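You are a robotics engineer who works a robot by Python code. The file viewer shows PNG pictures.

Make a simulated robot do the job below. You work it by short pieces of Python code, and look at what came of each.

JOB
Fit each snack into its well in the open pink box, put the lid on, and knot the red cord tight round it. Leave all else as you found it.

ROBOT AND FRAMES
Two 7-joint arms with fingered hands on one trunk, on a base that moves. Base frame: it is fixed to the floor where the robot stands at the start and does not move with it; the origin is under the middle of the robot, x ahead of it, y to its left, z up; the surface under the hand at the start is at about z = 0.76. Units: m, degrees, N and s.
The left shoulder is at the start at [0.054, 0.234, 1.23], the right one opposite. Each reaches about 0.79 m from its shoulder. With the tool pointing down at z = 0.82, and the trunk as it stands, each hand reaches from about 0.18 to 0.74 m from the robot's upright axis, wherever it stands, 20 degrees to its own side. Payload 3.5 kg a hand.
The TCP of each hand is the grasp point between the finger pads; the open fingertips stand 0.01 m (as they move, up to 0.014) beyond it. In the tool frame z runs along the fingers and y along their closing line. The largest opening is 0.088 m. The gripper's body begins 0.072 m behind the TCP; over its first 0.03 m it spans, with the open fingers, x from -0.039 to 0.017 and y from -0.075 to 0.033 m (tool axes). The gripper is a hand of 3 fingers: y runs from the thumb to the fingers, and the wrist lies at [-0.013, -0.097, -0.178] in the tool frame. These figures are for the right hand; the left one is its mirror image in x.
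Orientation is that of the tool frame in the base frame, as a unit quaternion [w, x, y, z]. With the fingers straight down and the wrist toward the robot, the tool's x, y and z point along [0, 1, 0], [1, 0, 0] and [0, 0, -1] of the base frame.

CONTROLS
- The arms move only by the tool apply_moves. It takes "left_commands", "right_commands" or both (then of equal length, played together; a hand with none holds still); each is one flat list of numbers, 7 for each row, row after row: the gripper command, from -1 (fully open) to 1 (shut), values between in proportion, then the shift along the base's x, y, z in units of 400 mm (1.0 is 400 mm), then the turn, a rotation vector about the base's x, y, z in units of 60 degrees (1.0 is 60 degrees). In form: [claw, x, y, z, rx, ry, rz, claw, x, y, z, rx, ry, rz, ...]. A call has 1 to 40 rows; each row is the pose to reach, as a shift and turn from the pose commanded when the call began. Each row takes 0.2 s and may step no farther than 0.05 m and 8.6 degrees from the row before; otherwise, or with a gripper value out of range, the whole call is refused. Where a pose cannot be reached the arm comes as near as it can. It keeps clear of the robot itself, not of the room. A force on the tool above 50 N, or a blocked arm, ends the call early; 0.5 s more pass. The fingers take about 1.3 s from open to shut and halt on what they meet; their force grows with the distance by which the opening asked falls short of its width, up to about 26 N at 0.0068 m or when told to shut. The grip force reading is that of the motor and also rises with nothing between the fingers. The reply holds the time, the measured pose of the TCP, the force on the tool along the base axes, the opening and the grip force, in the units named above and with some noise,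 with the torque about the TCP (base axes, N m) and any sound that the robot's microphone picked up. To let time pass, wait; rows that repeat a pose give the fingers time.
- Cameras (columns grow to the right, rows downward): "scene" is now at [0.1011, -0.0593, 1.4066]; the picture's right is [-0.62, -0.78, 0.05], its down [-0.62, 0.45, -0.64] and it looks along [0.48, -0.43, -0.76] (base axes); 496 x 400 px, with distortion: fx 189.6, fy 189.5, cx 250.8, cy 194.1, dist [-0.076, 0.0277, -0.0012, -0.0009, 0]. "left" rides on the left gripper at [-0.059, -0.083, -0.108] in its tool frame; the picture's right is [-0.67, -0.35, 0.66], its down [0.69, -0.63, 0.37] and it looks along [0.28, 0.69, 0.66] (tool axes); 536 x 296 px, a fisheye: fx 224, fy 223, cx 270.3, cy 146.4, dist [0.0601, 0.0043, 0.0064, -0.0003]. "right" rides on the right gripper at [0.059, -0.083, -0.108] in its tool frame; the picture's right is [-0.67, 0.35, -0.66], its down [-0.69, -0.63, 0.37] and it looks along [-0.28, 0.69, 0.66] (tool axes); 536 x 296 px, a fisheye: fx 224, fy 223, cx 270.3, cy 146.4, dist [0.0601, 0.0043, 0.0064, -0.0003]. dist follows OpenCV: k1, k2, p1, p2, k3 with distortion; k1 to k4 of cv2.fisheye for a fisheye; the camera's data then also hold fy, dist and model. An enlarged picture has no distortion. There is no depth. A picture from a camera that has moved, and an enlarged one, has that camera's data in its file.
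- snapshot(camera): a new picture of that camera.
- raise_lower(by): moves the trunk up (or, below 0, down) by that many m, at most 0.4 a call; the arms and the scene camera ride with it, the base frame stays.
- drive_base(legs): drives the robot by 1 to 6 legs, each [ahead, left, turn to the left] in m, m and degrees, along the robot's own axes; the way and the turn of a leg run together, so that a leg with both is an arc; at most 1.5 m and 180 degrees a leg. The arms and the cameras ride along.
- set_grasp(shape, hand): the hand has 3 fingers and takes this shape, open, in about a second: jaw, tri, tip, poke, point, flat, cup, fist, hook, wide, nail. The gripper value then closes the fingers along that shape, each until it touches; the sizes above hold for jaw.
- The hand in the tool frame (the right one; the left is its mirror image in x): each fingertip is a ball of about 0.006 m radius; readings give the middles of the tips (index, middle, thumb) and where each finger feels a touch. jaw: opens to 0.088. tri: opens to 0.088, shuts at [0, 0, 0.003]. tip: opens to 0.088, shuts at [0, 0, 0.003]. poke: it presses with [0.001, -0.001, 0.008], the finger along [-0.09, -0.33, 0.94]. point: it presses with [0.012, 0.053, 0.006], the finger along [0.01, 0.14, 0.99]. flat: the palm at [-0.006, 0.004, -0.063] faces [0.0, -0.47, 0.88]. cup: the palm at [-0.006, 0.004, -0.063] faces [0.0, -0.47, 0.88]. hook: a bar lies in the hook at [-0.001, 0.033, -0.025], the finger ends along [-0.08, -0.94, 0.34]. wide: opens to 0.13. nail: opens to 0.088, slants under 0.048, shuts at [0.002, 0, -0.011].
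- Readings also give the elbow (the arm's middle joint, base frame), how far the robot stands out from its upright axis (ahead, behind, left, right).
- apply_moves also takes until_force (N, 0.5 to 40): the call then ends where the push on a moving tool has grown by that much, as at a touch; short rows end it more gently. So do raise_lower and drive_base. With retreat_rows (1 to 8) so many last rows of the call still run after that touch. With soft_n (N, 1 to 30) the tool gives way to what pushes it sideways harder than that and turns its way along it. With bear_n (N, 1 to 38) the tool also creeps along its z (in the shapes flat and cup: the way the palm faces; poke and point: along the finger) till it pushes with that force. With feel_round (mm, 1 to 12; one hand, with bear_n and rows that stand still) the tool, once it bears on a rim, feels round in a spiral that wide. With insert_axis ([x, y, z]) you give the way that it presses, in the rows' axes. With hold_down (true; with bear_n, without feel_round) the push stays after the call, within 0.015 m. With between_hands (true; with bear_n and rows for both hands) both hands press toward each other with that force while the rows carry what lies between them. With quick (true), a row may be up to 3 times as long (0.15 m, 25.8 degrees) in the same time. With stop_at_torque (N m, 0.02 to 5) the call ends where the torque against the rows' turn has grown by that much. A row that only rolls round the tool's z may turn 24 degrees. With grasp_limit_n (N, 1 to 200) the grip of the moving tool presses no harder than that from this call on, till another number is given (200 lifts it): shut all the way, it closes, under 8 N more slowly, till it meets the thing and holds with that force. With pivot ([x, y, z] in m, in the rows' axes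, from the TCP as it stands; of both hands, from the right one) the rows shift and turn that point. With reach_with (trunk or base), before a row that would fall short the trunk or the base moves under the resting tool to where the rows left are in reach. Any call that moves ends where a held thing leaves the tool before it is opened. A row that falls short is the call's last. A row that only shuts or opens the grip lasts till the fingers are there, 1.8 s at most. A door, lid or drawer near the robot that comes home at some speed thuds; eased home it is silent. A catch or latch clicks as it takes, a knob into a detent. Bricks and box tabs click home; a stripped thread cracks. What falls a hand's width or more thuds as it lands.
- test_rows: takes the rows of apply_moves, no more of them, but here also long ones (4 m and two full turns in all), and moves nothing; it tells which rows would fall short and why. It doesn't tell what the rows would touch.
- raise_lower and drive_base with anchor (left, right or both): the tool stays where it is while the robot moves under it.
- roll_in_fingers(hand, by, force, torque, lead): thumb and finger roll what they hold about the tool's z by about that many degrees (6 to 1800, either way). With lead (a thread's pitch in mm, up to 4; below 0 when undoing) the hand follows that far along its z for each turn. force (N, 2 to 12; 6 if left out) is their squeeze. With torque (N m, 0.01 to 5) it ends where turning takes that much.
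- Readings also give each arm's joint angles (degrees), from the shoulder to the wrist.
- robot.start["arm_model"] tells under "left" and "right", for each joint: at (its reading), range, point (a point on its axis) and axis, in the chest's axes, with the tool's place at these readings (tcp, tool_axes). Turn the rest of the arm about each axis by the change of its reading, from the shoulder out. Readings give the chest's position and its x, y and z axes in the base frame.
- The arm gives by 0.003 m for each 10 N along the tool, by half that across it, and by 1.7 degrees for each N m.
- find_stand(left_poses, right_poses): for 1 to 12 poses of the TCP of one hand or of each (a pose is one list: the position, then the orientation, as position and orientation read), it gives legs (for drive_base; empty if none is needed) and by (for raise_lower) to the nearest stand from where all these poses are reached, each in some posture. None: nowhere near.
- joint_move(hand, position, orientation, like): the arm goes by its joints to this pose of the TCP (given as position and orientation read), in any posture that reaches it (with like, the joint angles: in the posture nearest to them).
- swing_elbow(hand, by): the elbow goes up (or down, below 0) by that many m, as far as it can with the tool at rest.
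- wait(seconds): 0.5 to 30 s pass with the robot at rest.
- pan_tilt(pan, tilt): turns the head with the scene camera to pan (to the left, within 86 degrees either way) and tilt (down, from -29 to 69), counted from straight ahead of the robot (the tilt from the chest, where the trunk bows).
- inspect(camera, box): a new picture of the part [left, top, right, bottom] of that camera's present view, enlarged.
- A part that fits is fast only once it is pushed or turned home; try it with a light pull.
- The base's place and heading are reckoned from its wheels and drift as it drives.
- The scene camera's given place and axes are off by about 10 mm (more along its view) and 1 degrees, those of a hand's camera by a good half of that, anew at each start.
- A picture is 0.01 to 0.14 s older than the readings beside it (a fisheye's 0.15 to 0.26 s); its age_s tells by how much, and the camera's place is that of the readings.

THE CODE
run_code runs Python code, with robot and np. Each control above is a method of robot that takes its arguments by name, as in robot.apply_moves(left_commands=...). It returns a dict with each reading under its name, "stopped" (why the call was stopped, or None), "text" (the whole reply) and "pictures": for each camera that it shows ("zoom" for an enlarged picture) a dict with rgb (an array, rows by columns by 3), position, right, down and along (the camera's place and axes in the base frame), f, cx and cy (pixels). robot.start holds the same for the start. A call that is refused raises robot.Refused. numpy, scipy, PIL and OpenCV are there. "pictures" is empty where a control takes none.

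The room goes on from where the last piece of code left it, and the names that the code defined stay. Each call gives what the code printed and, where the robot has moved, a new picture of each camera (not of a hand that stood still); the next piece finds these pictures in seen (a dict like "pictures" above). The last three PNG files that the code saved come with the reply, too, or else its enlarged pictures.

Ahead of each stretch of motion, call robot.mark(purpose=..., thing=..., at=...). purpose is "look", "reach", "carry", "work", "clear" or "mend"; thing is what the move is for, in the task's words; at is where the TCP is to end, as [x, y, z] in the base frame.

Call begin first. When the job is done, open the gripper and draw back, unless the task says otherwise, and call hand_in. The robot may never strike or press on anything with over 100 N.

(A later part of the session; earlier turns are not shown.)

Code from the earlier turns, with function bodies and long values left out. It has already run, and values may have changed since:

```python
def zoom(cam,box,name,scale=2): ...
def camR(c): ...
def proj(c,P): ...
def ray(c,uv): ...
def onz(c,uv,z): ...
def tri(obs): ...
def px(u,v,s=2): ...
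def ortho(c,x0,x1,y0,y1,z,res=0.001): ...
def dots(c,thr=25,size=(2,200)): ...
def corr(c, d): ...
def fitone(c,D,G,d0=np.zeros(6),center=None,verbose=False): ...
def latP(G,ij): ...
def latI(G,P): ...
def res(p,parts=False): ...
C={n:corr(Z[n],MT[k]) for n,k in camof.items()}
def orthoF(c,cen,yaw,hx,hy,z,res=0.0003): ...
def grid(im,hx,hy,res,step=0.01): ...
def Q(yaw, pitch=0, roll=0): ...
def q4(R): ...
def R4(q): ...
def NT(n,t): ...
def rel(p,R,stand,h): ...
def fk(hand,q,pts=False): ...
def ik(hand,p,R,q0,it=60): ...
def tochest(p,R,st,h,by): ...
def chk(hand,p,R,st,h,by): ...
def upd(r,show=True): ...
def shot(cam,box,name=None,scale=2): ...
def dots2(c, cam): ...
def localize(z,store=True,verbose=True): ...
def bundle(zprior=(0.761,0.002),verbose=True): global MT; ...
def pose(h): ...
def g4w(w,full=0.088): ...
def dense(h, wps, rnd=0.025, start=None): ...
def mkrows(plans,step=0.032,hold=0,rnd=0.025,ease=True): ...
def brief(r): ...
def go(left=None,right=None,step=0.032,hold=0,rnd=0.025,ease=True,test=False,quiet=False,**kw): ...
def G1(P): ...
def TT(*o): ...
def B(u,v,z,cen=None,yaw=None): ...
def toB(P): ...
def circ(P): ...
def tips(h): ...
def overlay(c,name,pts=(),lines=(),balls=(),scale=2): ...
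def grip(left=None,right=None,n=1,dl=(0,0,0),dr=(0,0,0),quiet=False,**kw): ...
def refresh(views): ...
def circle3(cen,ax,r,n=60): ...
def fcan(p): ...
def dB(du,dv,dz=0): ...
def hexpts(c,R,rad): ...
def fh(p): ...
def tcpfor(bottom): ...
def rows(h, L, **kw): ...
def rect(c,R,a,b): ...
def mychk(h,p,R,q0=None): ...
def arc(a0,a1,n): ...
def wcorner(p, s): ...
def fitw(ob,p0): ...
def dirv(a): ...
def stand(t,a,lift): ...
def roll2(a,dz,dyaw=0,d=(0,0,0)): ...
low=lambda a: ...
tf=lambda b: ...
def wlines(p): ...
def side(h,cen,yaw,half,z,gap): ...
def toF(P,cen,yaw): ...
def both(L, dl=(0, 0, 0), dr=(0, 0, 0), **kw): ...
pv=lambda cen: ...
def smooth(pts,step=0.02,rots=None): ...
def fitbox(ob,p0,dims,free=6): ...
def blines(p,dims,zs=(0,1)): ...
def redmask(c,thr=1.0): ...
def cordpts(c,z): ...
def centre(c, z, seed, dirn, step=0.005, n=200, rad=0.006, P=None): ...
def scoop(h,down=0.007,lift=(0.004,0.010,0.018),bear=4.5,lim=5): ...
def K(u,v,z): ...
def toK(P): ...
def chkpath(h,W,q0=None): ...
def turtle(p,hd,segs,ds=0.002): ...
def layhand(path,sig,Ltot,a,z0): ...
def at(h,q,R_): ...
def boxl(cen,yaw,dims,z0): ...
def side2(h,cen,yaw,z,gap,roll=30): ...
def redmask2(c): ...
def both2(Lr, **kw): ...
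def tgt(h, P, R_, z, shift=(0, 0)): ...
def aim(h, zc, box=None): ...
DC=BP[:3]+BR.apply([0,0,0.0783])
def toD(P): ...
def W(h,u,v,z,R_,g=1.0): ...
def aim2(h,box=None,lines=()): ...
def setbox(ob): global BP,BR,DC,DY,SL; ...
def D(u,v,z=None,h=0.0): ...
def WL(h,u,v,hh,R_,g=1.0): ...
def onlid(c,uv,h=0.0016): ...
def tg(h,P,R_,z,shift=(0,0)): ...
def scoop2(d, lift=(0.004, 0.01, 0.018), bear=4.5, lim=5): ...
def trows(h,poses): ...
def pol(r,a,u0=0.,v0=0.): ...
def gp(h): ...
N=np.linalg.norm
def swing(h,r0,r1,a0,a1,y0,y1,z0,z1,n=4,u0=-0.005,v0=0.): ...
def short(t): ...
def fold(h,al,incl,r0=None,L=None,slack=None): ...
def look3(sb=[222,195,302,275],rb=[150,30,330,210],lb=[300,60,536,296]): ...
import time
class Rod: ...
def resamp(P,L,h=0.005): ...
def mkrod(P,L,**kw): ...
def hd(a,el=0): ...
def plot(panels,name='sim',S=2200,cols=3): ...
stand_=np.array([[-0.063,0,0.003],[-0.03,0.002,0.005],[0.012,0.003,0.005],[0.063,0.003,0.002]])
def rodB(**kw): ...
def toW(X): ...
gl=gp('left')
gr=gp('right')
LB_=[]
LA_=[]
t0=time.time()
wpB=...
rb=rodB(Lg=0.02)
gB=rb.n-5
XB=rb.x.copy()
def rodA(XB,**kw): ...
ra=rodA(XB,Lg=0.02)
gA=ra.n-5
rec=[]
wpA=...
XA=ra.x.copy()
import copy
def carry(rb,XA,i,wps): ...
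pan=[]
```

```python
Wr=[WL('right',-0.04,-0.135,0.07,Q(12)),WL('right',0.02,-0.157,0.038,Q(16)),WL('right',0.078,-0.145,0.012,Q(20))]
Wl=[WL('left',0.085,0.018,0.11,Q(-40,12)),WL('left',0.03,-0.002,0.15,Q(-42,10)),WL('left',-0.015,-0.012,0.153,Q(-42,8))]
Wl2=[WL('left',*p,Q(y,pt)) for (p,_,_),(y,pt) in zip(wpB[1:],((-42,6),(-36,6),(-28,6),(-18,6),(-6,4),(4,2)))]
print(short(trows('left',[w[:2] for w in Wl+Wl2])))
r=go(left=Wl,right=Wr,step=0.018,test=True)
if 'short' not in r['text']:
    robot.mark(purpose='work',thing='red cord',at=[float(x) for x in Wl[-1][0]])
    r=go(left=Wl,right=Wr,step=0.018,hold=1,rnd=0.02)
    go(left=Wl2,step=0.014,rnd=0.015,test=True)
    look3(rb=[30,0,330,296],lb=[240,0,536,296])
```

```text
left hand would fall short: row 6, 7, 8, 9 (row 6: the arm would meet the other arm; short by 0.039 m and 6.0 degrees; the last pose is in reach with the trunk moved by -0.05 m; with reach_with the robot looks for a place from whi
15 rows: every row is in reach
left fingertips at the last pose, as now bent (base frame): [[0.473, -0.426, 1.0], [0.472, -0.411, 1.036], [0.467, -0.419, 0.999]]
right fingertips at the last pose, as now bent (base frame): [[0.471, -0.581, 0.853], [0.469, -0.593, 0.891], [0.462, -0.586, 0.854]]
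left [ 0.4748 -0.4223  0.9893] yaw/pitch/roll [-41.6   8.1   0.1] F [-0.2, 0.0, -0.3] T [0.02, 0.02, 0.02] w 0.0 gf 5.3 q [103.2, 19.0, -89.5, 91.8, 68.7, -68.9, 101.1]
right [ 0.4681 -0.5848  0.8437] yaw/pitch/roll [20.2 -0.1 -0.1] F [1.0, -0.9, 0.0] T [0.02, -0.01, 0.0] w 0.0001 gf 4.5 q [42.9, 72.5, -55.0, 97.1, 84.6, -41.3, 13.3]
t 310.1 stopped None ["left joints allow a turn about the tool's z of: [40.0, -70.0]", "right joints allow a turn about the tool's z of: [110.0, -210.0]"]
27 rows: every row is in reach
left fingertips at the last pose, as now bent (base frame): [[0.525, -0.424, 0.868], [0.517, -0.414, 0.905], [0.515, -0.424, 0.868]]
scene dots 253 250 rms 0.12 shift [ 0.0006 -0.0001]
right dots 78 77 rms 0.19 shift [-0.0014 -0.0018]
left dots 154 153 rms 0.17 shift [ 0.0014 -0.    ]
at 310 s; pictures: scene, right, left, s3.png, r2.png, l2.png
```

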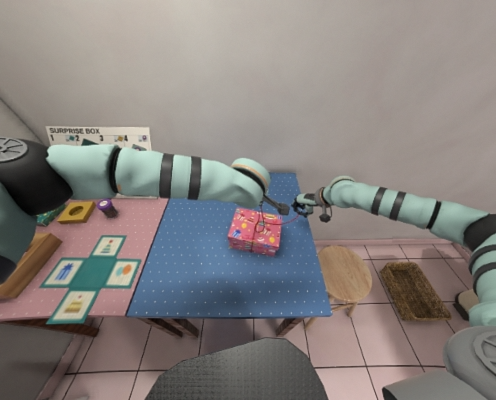

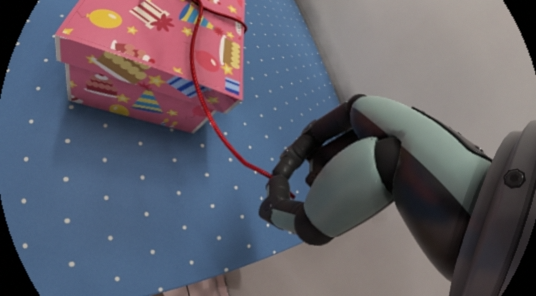

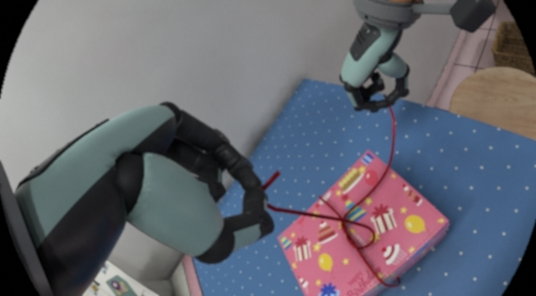

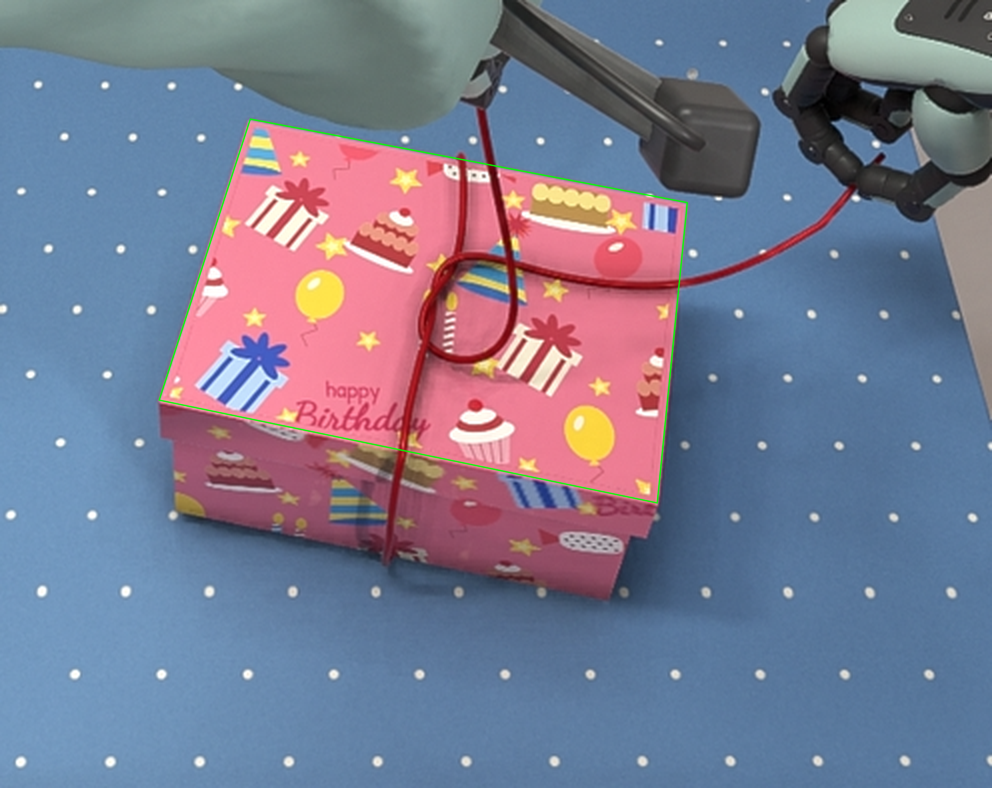

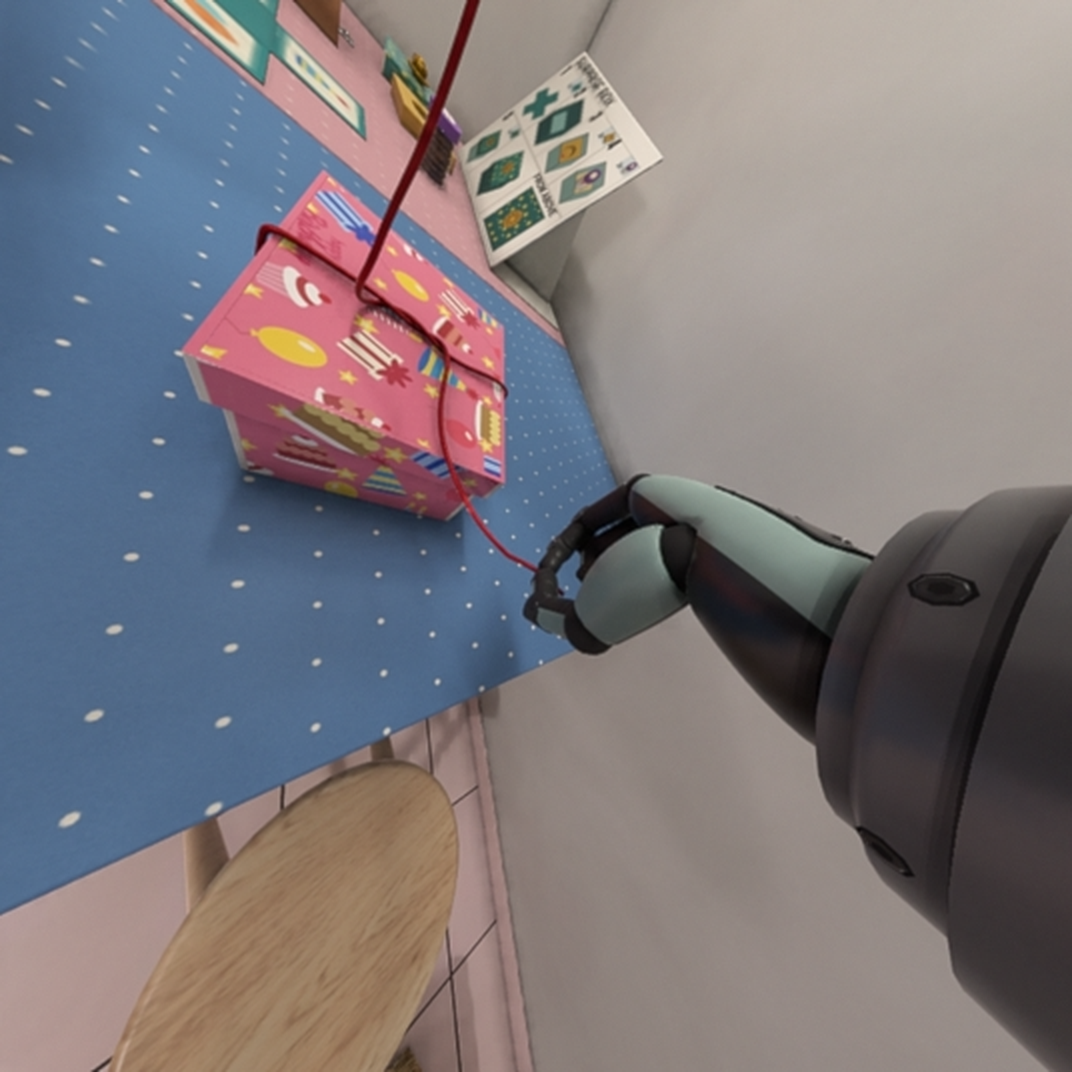

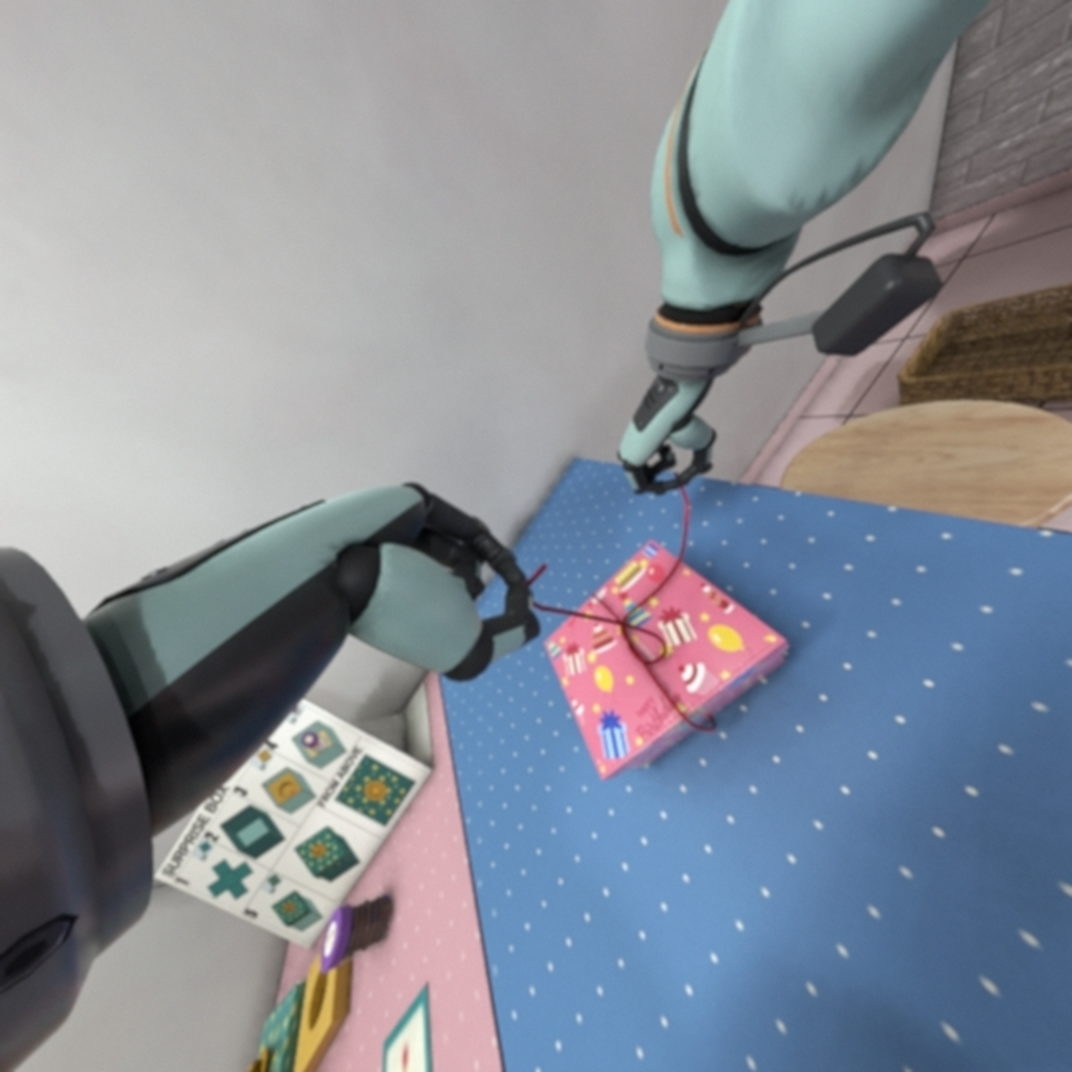

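```python
wpB2=[(-0.064,-0.028,0.136),(-0.058,-0.058,0.114),(-0.014,-0.066,0.094),(0.026,-0.05,0.071),(0.031,-0.012,0.043),(0.027,0.013,0.022)]
Wl2=[WL('left',*p,Q(y,pt)) for p,(y,pt) in zip(wpB2,((-42,6),(-36,6),(-28,6),(-18,6),(-6,4),(4,2)))]
r=go(left=Wl2,step=0.014,rnd=0.015,test=True)
if 'short' not in r['text']:
    robot.mark(purpose='work',thing='red cord',at=[float(x) for x in Wl2[-1][0]])
    r=go(left=Wl2,step=0.014,rnd=0.015,hold=1)
    look3(rb=[60,0,270,140],lb=[240,100,536,296])
```

```text
27 rows: every row is in reach
left fingertips at the last pose, as now bent (base frame): [[0.522, -0.427, 0.87], [0.515, -0.418, 0.907], [0.513, -0.427, 0.87]]
left [ 0.5186 -0.4255  0.8599] yaw/pitch/roll [ 3.6  2.1 -0.1] F [-0.3, -0.8, -0.1] T [0.01, 0.02, -0.01] w 0.0 gf 5.4 q [90.5, -6.9, -91.4, 49.2, 75.9, -89.3, 128.5]
right [ 0.4682 -0.5849  0.8437] yaw/pitch/roll [20.2 -0.1 -0.1] F [-0.1, 1.0, 0.0] T [-0.02, 0.01, 0.02] w 0.0001 gf 4.7 q [42.9, 72.5, -55.0, 97.1, 84.5, -41.4, 13.4]
t 315.8 stopped None ["left joints allow a turn about the tool's z of: [70.0, -10.0]"]
scene dots 250 247 rms 0.11 shift [ 0.0006 -0.    ]
right dots 77 77 rms 0.18 shift [-0.0008 -0.0012]
left dots 150 150 rms 0.17 shift [0.0013 0.0005]
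at 316 s; pictures: scene, left, s3.png, r2.png, l2.png
```

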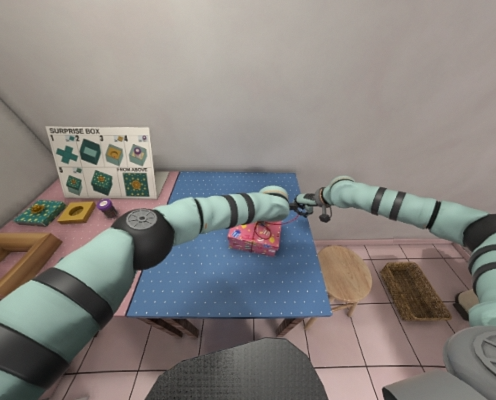

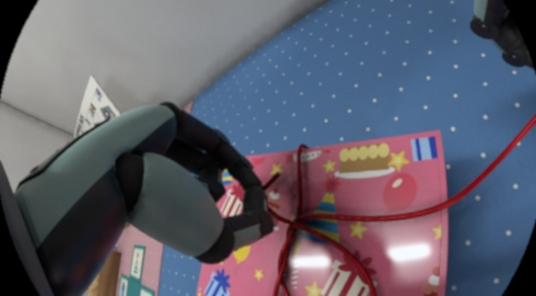

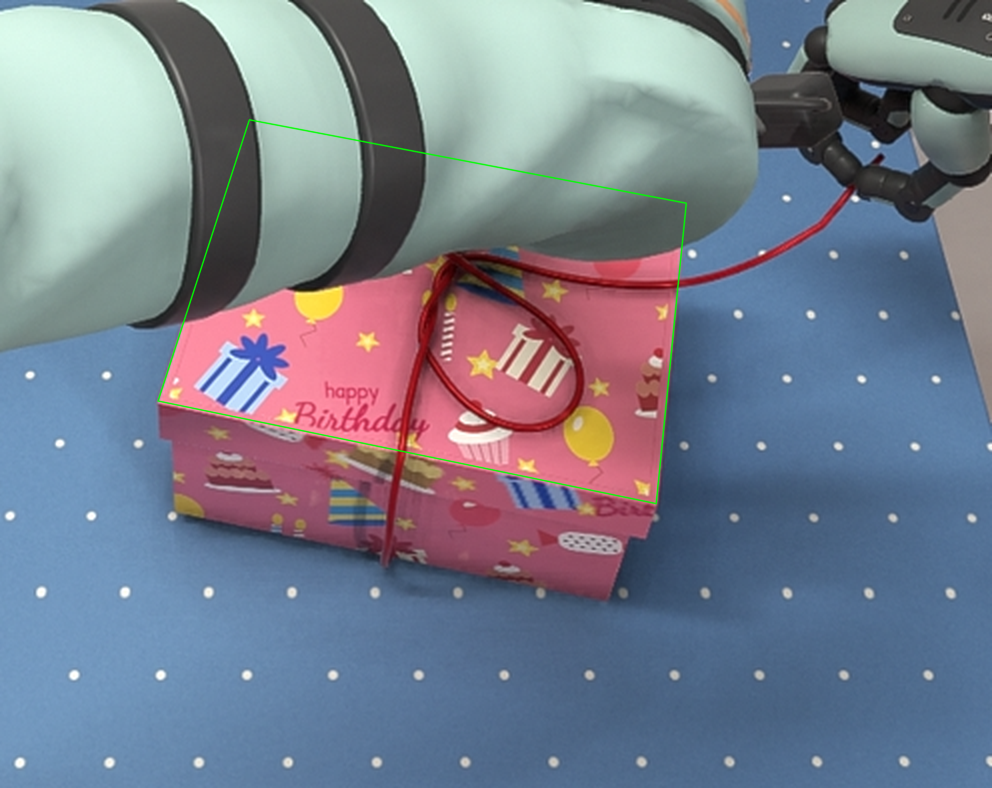

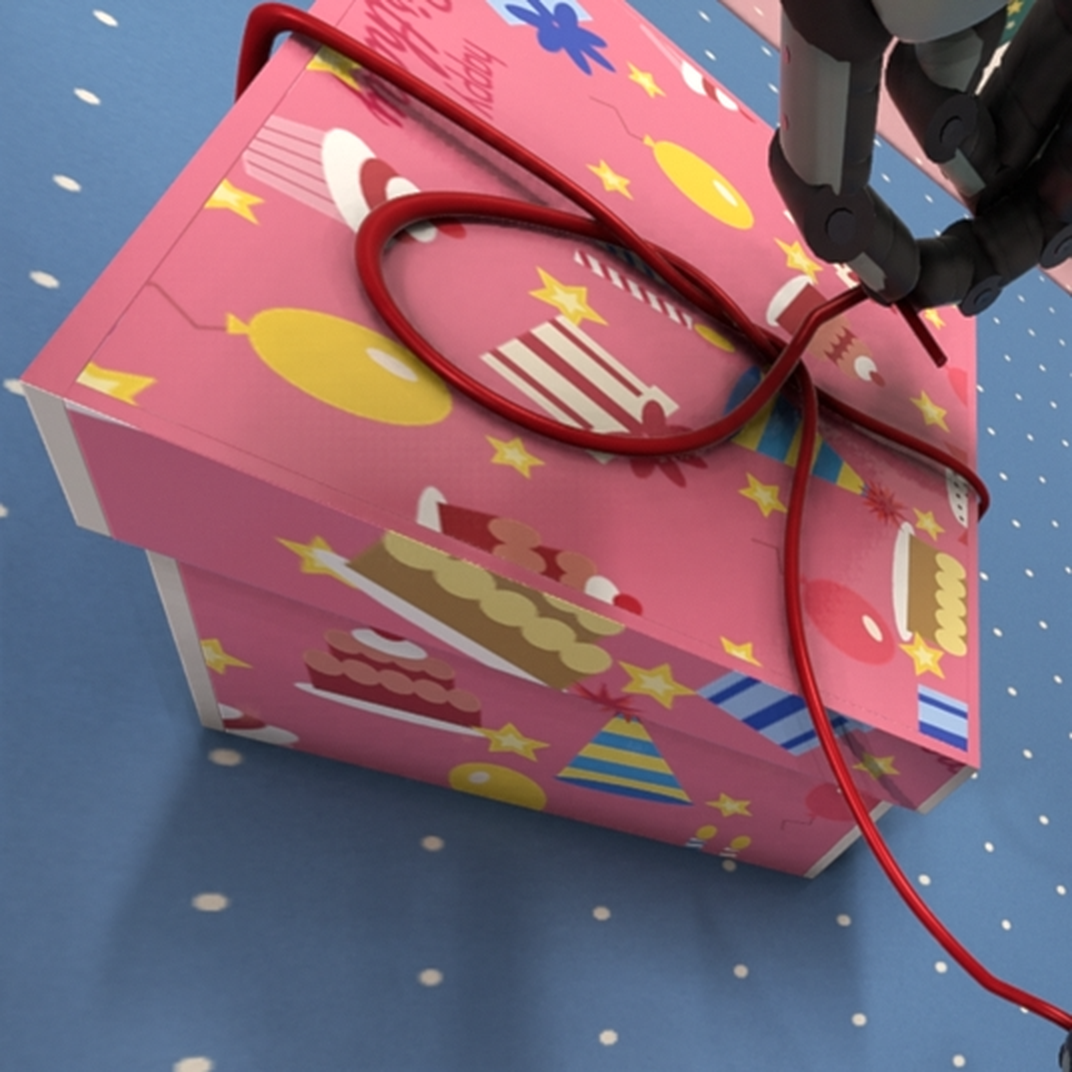

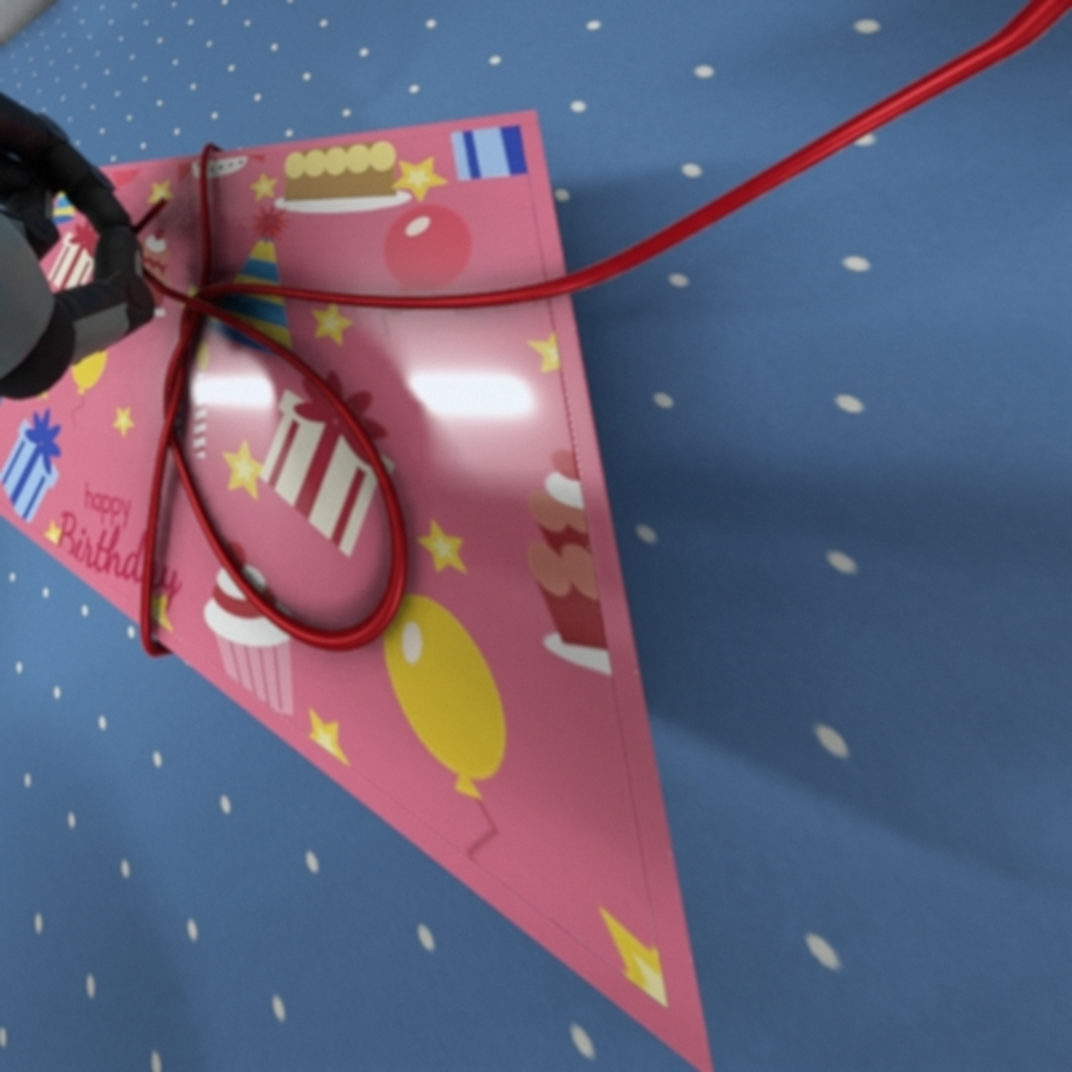

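```python
c=C['s']
LP=onlid(c,[px(*p) for p in ((428,350),(445,383),(480,413),(525,427),(565,416),(581,380),(565,337),(525,301),(490,277))],h=0.002); print(np.round(LP[:,:2],4), 'len',N(np.diff(LP,axis=0),axis=1).sum())
print('A',np.round(onlid(c,[px(*p) for p in ((490,260),(540,271),(600,283),(680,284))],h=0.002)[:,:2],4))
for o in ((('r',812,322),('l',190,300)),(('r',943,362),('l',165,202)),(('r',605,228),('l',172,437),('s',427,347)),(('r',810,385),('l',215,289),('s',470,257))):
    t=TT(*o); print(t[1], toD(t[0])-[0,0,DC[2]])
print(gp('left')-[0,0,DC[2]])
```

```text
[[-0.0239 -0.0012]
 [-0.0354 -0.0091]
 [-0.0441 -0.0226]
 [-0.046  -0.0382]
 [-0.0387 -0.0508]
 [-0.0236 -0.0544]
 [-0.0077 -0.0469]
 [ 0.0039 -0.0311]
 [ 0.0111 -0.0175]] len 0.12855292036385924
A [[ 0.0184 -0.0163]
 [ 0.0179 -0.0346]
 [ 0.0178 -0.0564]
 [ 0.0241 -0.0846]]
[0.0001, 0.0001] [[ 0.0119 -0.0121  0.0189]]
[0.0007, 0.0007] [[ 0.0375 -0.0028  0.0241]]
[0.0009, 0.0001, 0.0009] [[-0.0227 -0.0003  0.0033]]
[0.0009, 0.0006, 0.0007] [[ 0.0164 -0.0094  0.0053]]
[0.0263 0.0112 0.0228]
at 316 s; pictures: none, as the robot has not moved
```

```python
robot.mark(purpose='clear',thing='red cord',at=[float(x) for x in WL('left',0.0,0.19,0.09,Q(-60,5))[0]])
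go(left=[WL('left',0.029,0.025,0.013,Q(4,2))],step=0.008,quiet=True)
grip(left=g4w(0.018),n=1,grasp_limit_n=8)
g=g4w(0.018)
Wl=[WL('left',0.029,0.028,0.04,Q(2,2),g),WL('left',0.015,0.10,0.08,Q(-28,4),g),WL('left',0.0,0.19,0.09,Q(-60,5),g4w(0.014))]
go(left=Wl,step=0.028)
look3(sb=[233,203,293,253],rb=[60,0,270,140],lb=[300,0,536,236])
```

```text
left [ 0.5296 -0.4152  0.8507] yaw/pitch/roll [4.1 2.  0. ] F [0.0, 0.7, 0.6] T [-0.03, 0.02, -0.01] w 0.0184 gf 0.0 q [89.3, -6.1, -91.8, 48.3, 74.8, -87.7, 127.3]
right [ 0.4682 -0.5849  0.8437] yaw/pitch/roll [20.2 -0.1 -0.1] F [0.0, 1.0, -0.4] T [-0.03, -0.07, 0.01] w 0.0001 gf 4.8 q [42.9, 72.5, -55.0, 97.1, 84.5, -41.4, 13.4]
t 317.8 stopped None ['left_mean force: [-0.19, 0.06, -0.1]', 'right_mean force: [-0.1, -0.05, 0.11]', "left joints allow a turn about the tool's z of: [70.0, -10.0]"]
left [ 0.6054 -0.2669  0.933 ] yaw/pitch/roll [-59.7   4.8  -0.1] F [0.4, -0.2, -1.5] T [-0.02, 0.01, -0.01] w 0.0139 gf 0.1 q [89.5, 42.5, -90.9, 84.3, 88.0, -35.4, 30.1]
right [ 0.4681 -0.5848  0.8437] yaw/pitch/roll [20.2 -0.1 -0.1] F [-0.5, 1.0, -0.5] T [-0.02, -0.01, 0.04] w 0.0001 gf 5.0 q [42.8, 72.6, -55.0, 97.1, 84.7, -41.2, 13.2]
t 321.2 stopped None ["left joints allow a turn about the tool's z of: [0.0, 0.0]"]
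scene dots 330 329 rms 0.11 shift [ 0.0006 -0.    ]
right dots 76 76 rms 0.2 shift [-0.0008 -0.001 ]
left dots 169 169 rms 0.16 shift [ 0.0017 -0.0023]
at 321 s; pictures: scene, left, s3.png, r2.png, l2.png
```

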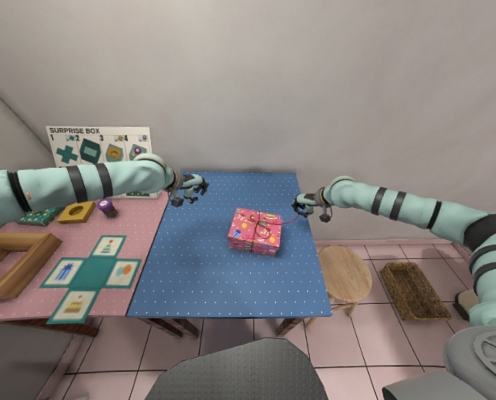

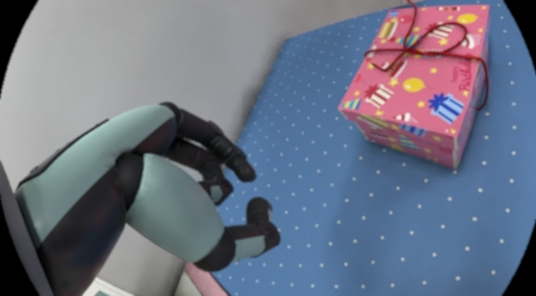

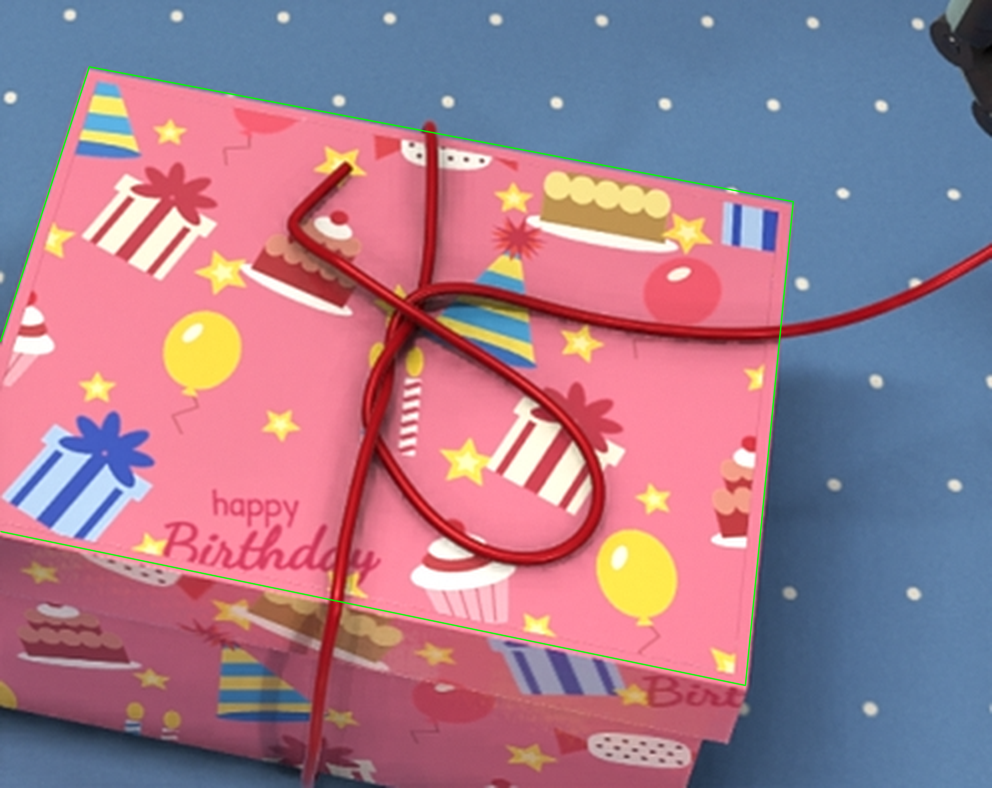

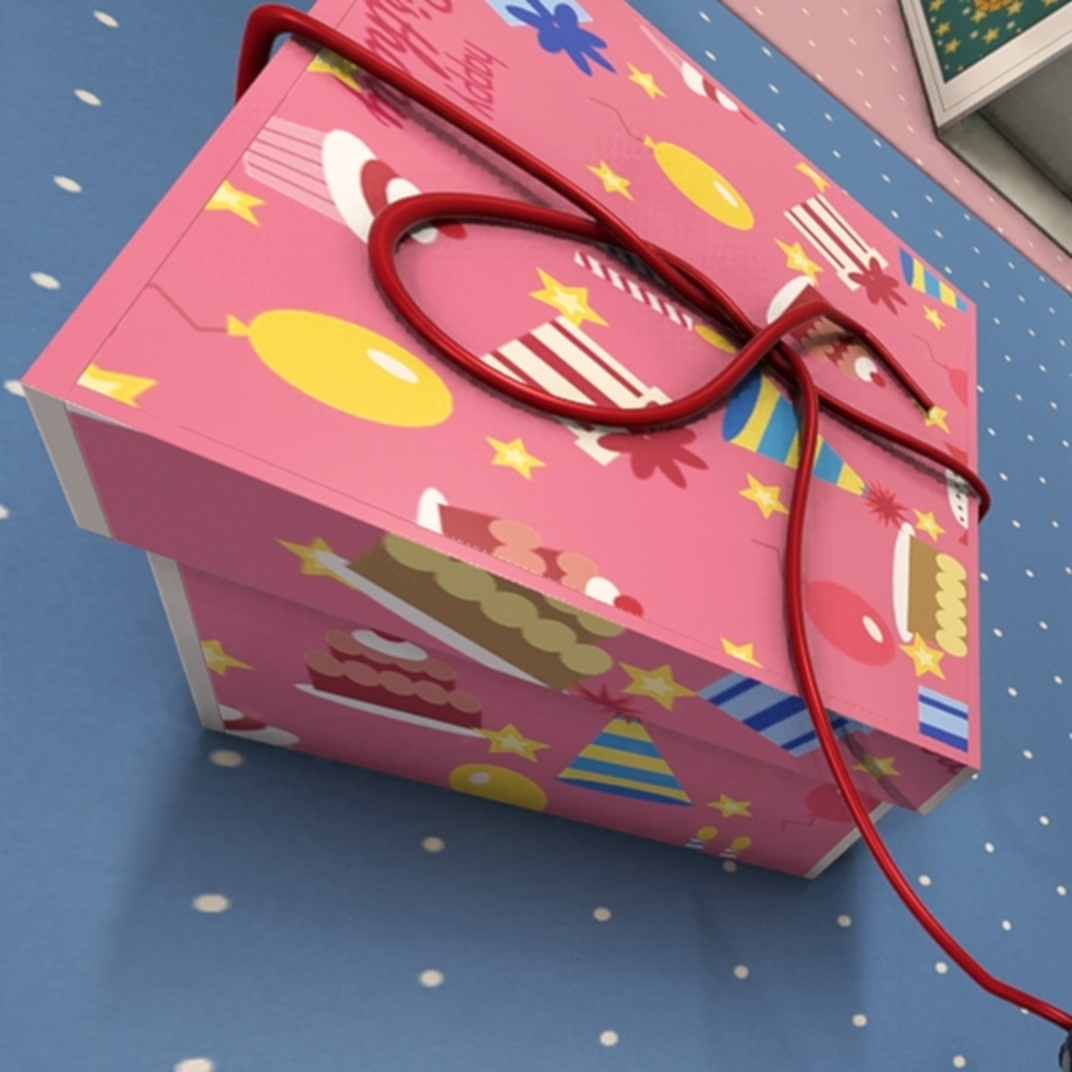

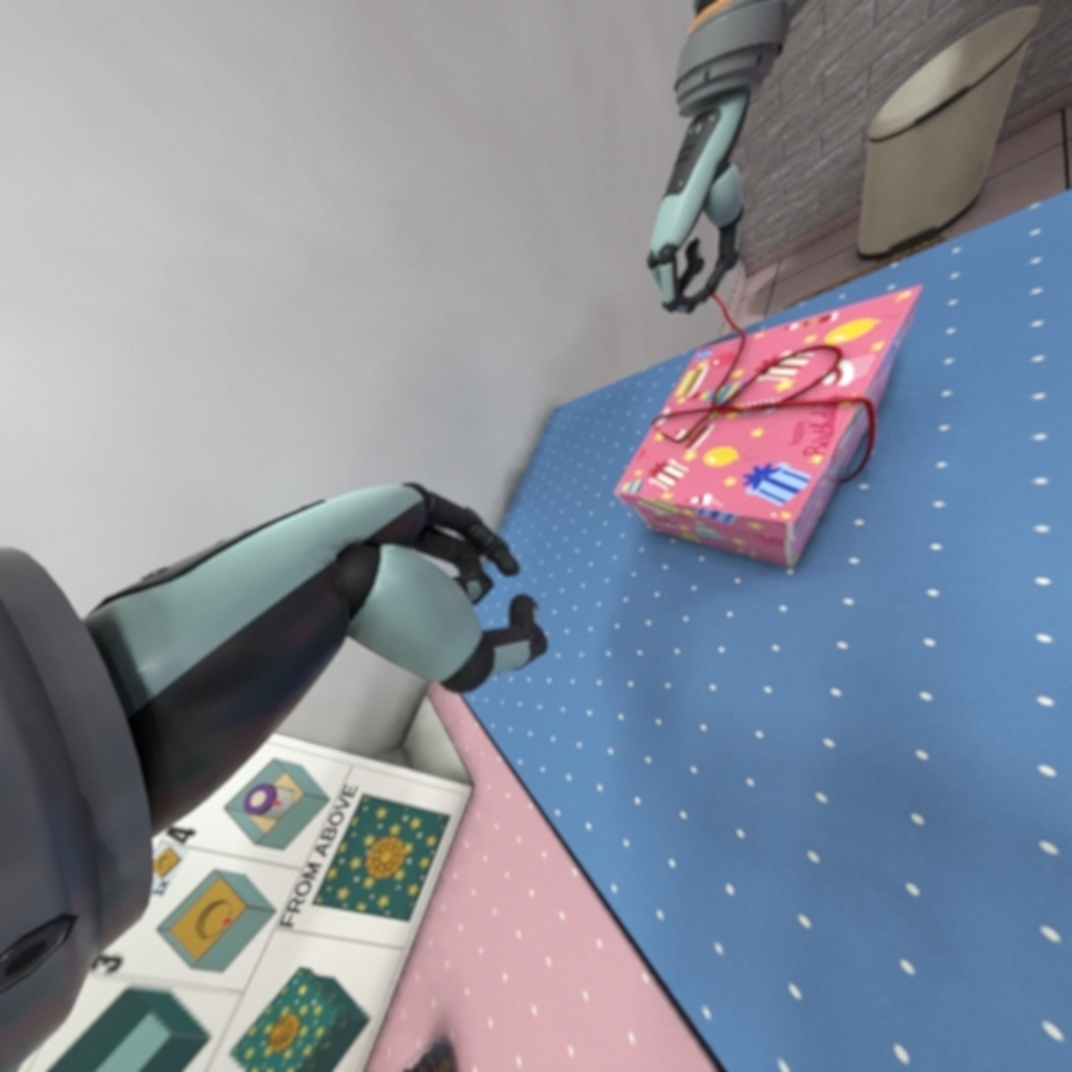

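```python
c=C['s']
def tr(c,P,h=0.0016):
    q=onlid(c,[px(*p) for p in P],h=h); q[:,2]=h; return q
XB=resamp(tr(c,((372,435),(400,487),(455,535),(525,557),(578,541),(601,490),(578,428),(520,378),(465,345),(415,310),(350,270),(295,228))),0.165)
XA0=tr(c,((415,297),(450,288),(520,300),(600,320),(700,332),(780,332)))
print(np.round(XB[::3,:2],3).tolist(), N(np.diff(XB,axis=0),axis=1).sum()); print(np.round(XA0[:,:2],4))
gr=gp('right'); gr[2]-=DC[2]+gr[1]*SL
PA=np.vstack([[0.011,0.004,0.006],XA0[1]+[-0.002,0,0.004],XA0[2:],[0.05,-0.12,0.0],gr]); LAg=N(np.diff(resamp(PA,0.2),axis=0),axis=1).sum(); print('A to grip',LAg)
def rodA2(**kw):
    r=mkrod(np.vstack([PA,gr+0.019*hd(-34)]),LAg+0.019,obs=[stand_,XB[:22]],**kw)
    r.fix[0]=(r.x[0].copy(),500.); r.fix[1]=(r.fix[0][0]+hd(-68)*r.h,100.); return r
def simA(wp,**kw):
    ra=rodA2(**kw); gA=ra.n-5; rec=[]; ra.move(gA,[(np.array(p),hd(a,e)) for p,a,e in wp],kd=1,rec=rec,ds=0.0015); ra.free(gA,60); print(np.round(ra.x[-1],3)); return rec[-3],rec[-1],ra.x.copy()
wpA=[((0.078,-0.11,0.07),-45,0),((0.075,-0.075,0.098),-65,0),((0.062,-0.092,0.08),-95,0),((0.028,-0.102,0.062),-130,0),((-0.006,-0.074,0.04),-160,0),((-0.02,-0.044,0.021),-175,0),((-0.022,-0.033,0.008),-178,0)]
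o1=simA(wpA,Lg=0.018); o2=simA(wpA,Lg=0.023,mu=0.5)
plot([[(XB,(255,0,0)),(X,(0,0,255))] for X in o1+o2])
yp=((8,0),(-12,0),(-42,-4),(-77,-12),(-107,-22),(-122,-25),(-124,-25))
Wr=[WL('right',*p,Q(y,pt)) for (p,_,_),(y,pt) in zip(wpA,yp)]
r=go(right=Wr,step=0.03,rnd=0.012,test=True)
```

```text
[[-0.023, 0.0], [-0.035, -0.009], [-0.043, -0.021], [-0.045, -0.037], [-0.036, -0.048], [-0.021, -0.049], [-0.008, -0.04], [-0.001, -0.027], [0.006, -0.013], [0.013, 0.0], [0.019, 0.014], [0.027, 0.027]] 0.16703414531718952
[[ 0.0144 -0.0028]
 [ 0.0187 -0.0101]
 [ 0.0191 -0.0259]
 [ 0.018  -0.0441]
 [ 0.02   -0.0663]
 [ 0.0242 -0.0839]]
A to grip 0.17386149512377524
[-0.042 -0.031  0.001]
[-0.042 -0.029  0.001]
30 rows: right hand would fall short: row 28, 29, 30 (row 28: joint 3, 7 at its end (1 is at the shoulder); short by 0.009 m and 2.0 degrees; another posture of the arm reaches the last pose; with reach_with the robot looks for a place from which the rows are in reach)
right fingertips at the last pose, as now bent (base frame): [[0.451, -0.442, 0.851], [0.436, -0.444, 0.888], [0.455, -0.433, 0.856]]
at 321 s; pictures: scene, sim.png
```

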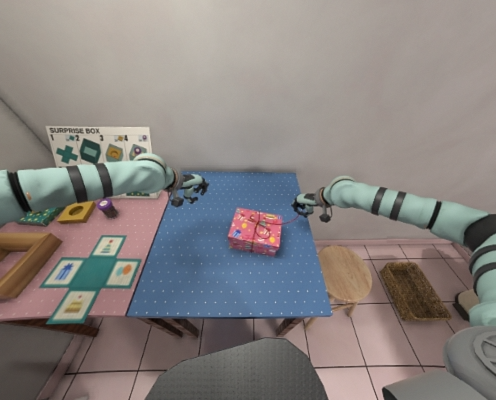

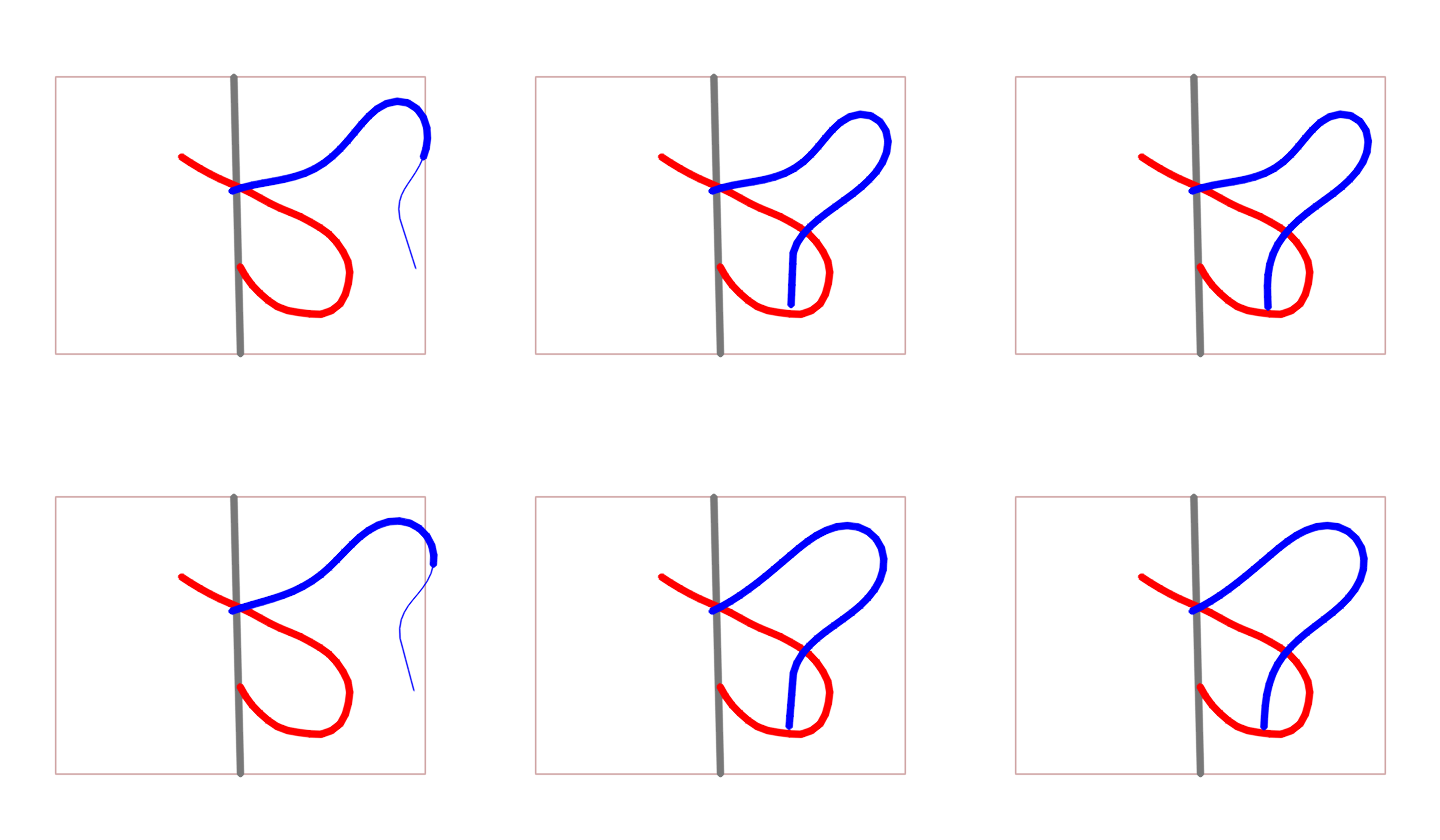

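```python
wpA2=[(0.078,-0.11,0.07),(0.075,-0.075,0.098),(0.062,-0.092,0.08),(0.028,-0.102,0.062),(-0.006,-0.072,0.04),(-0.019,-0.040,0.024),(-0.021,-0.030,0.016)]
yp=((8,0),(-12,0),(-42,-4),(-77,-12),(-102,-20),(-112,-21),(-113,-21))
Wr=[WL('right',*p,Q(y,pt)) for p,(y,pt) in zip(wpA2,yp)]
r=go(right=Wr,step=0.03,rnd=0.012,test=True)
if 'short' not in r['text']:
    robot.mark(purpose='work',thing='red cord',at=[float(x) for x in Wr[-1][0]])
    r=go(right=Wr,step=0.03,rnd=0.012,hold=1)
    look3(sb=[233,203,293,253],rb=[150,90,330,270],lb=[390,0,510,120])
```

```text
28 rows: every row is in reach
right fingertips at the last pose, as now bent (base frame): [[0.455, -0.44, 0.86], [0.442, -0.443, 0.897], [0.457, -0.431, 0.864]]
left [ 0.6053 -0.2679  0.9333] yaw/pitch/roll [-59.6   4.8  -0.1] F [-0.2, 0.0, -0.1] T [-0.02, -0.01, -0.01] w 0.0139 gf 0.1 q [90.3, 42.8, -91.5, 84.9, 87.9, -35.3, 30.9]
right [ 0.4545 -0.4321  0.8524] yaw/pitch/roll [-113.2  -21.3   -0.4] F [-0.9, 0.4, -0.8] T [0.01, 0.01, 0.02] w 0.0001 gf 5.2 q [118.8, 27.9, -146.1, 97.4, 134.6, -46.6, 172.6]
t 327.9 stopped None ["right joints allow a turn about the tool's z of: [20.0, 0.0]"]
scene dots 282 282 rms 0.13 shift [ 0.0005 -0.    ]
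right dots 145 145 rms 0.16 shift [0.0017 0.    ]
left dots 173 173 rms 0.17 shift [0.0001 0.0009]
at 328 s; pictures: scene, right, s3.png, r2.png, l2.png
```

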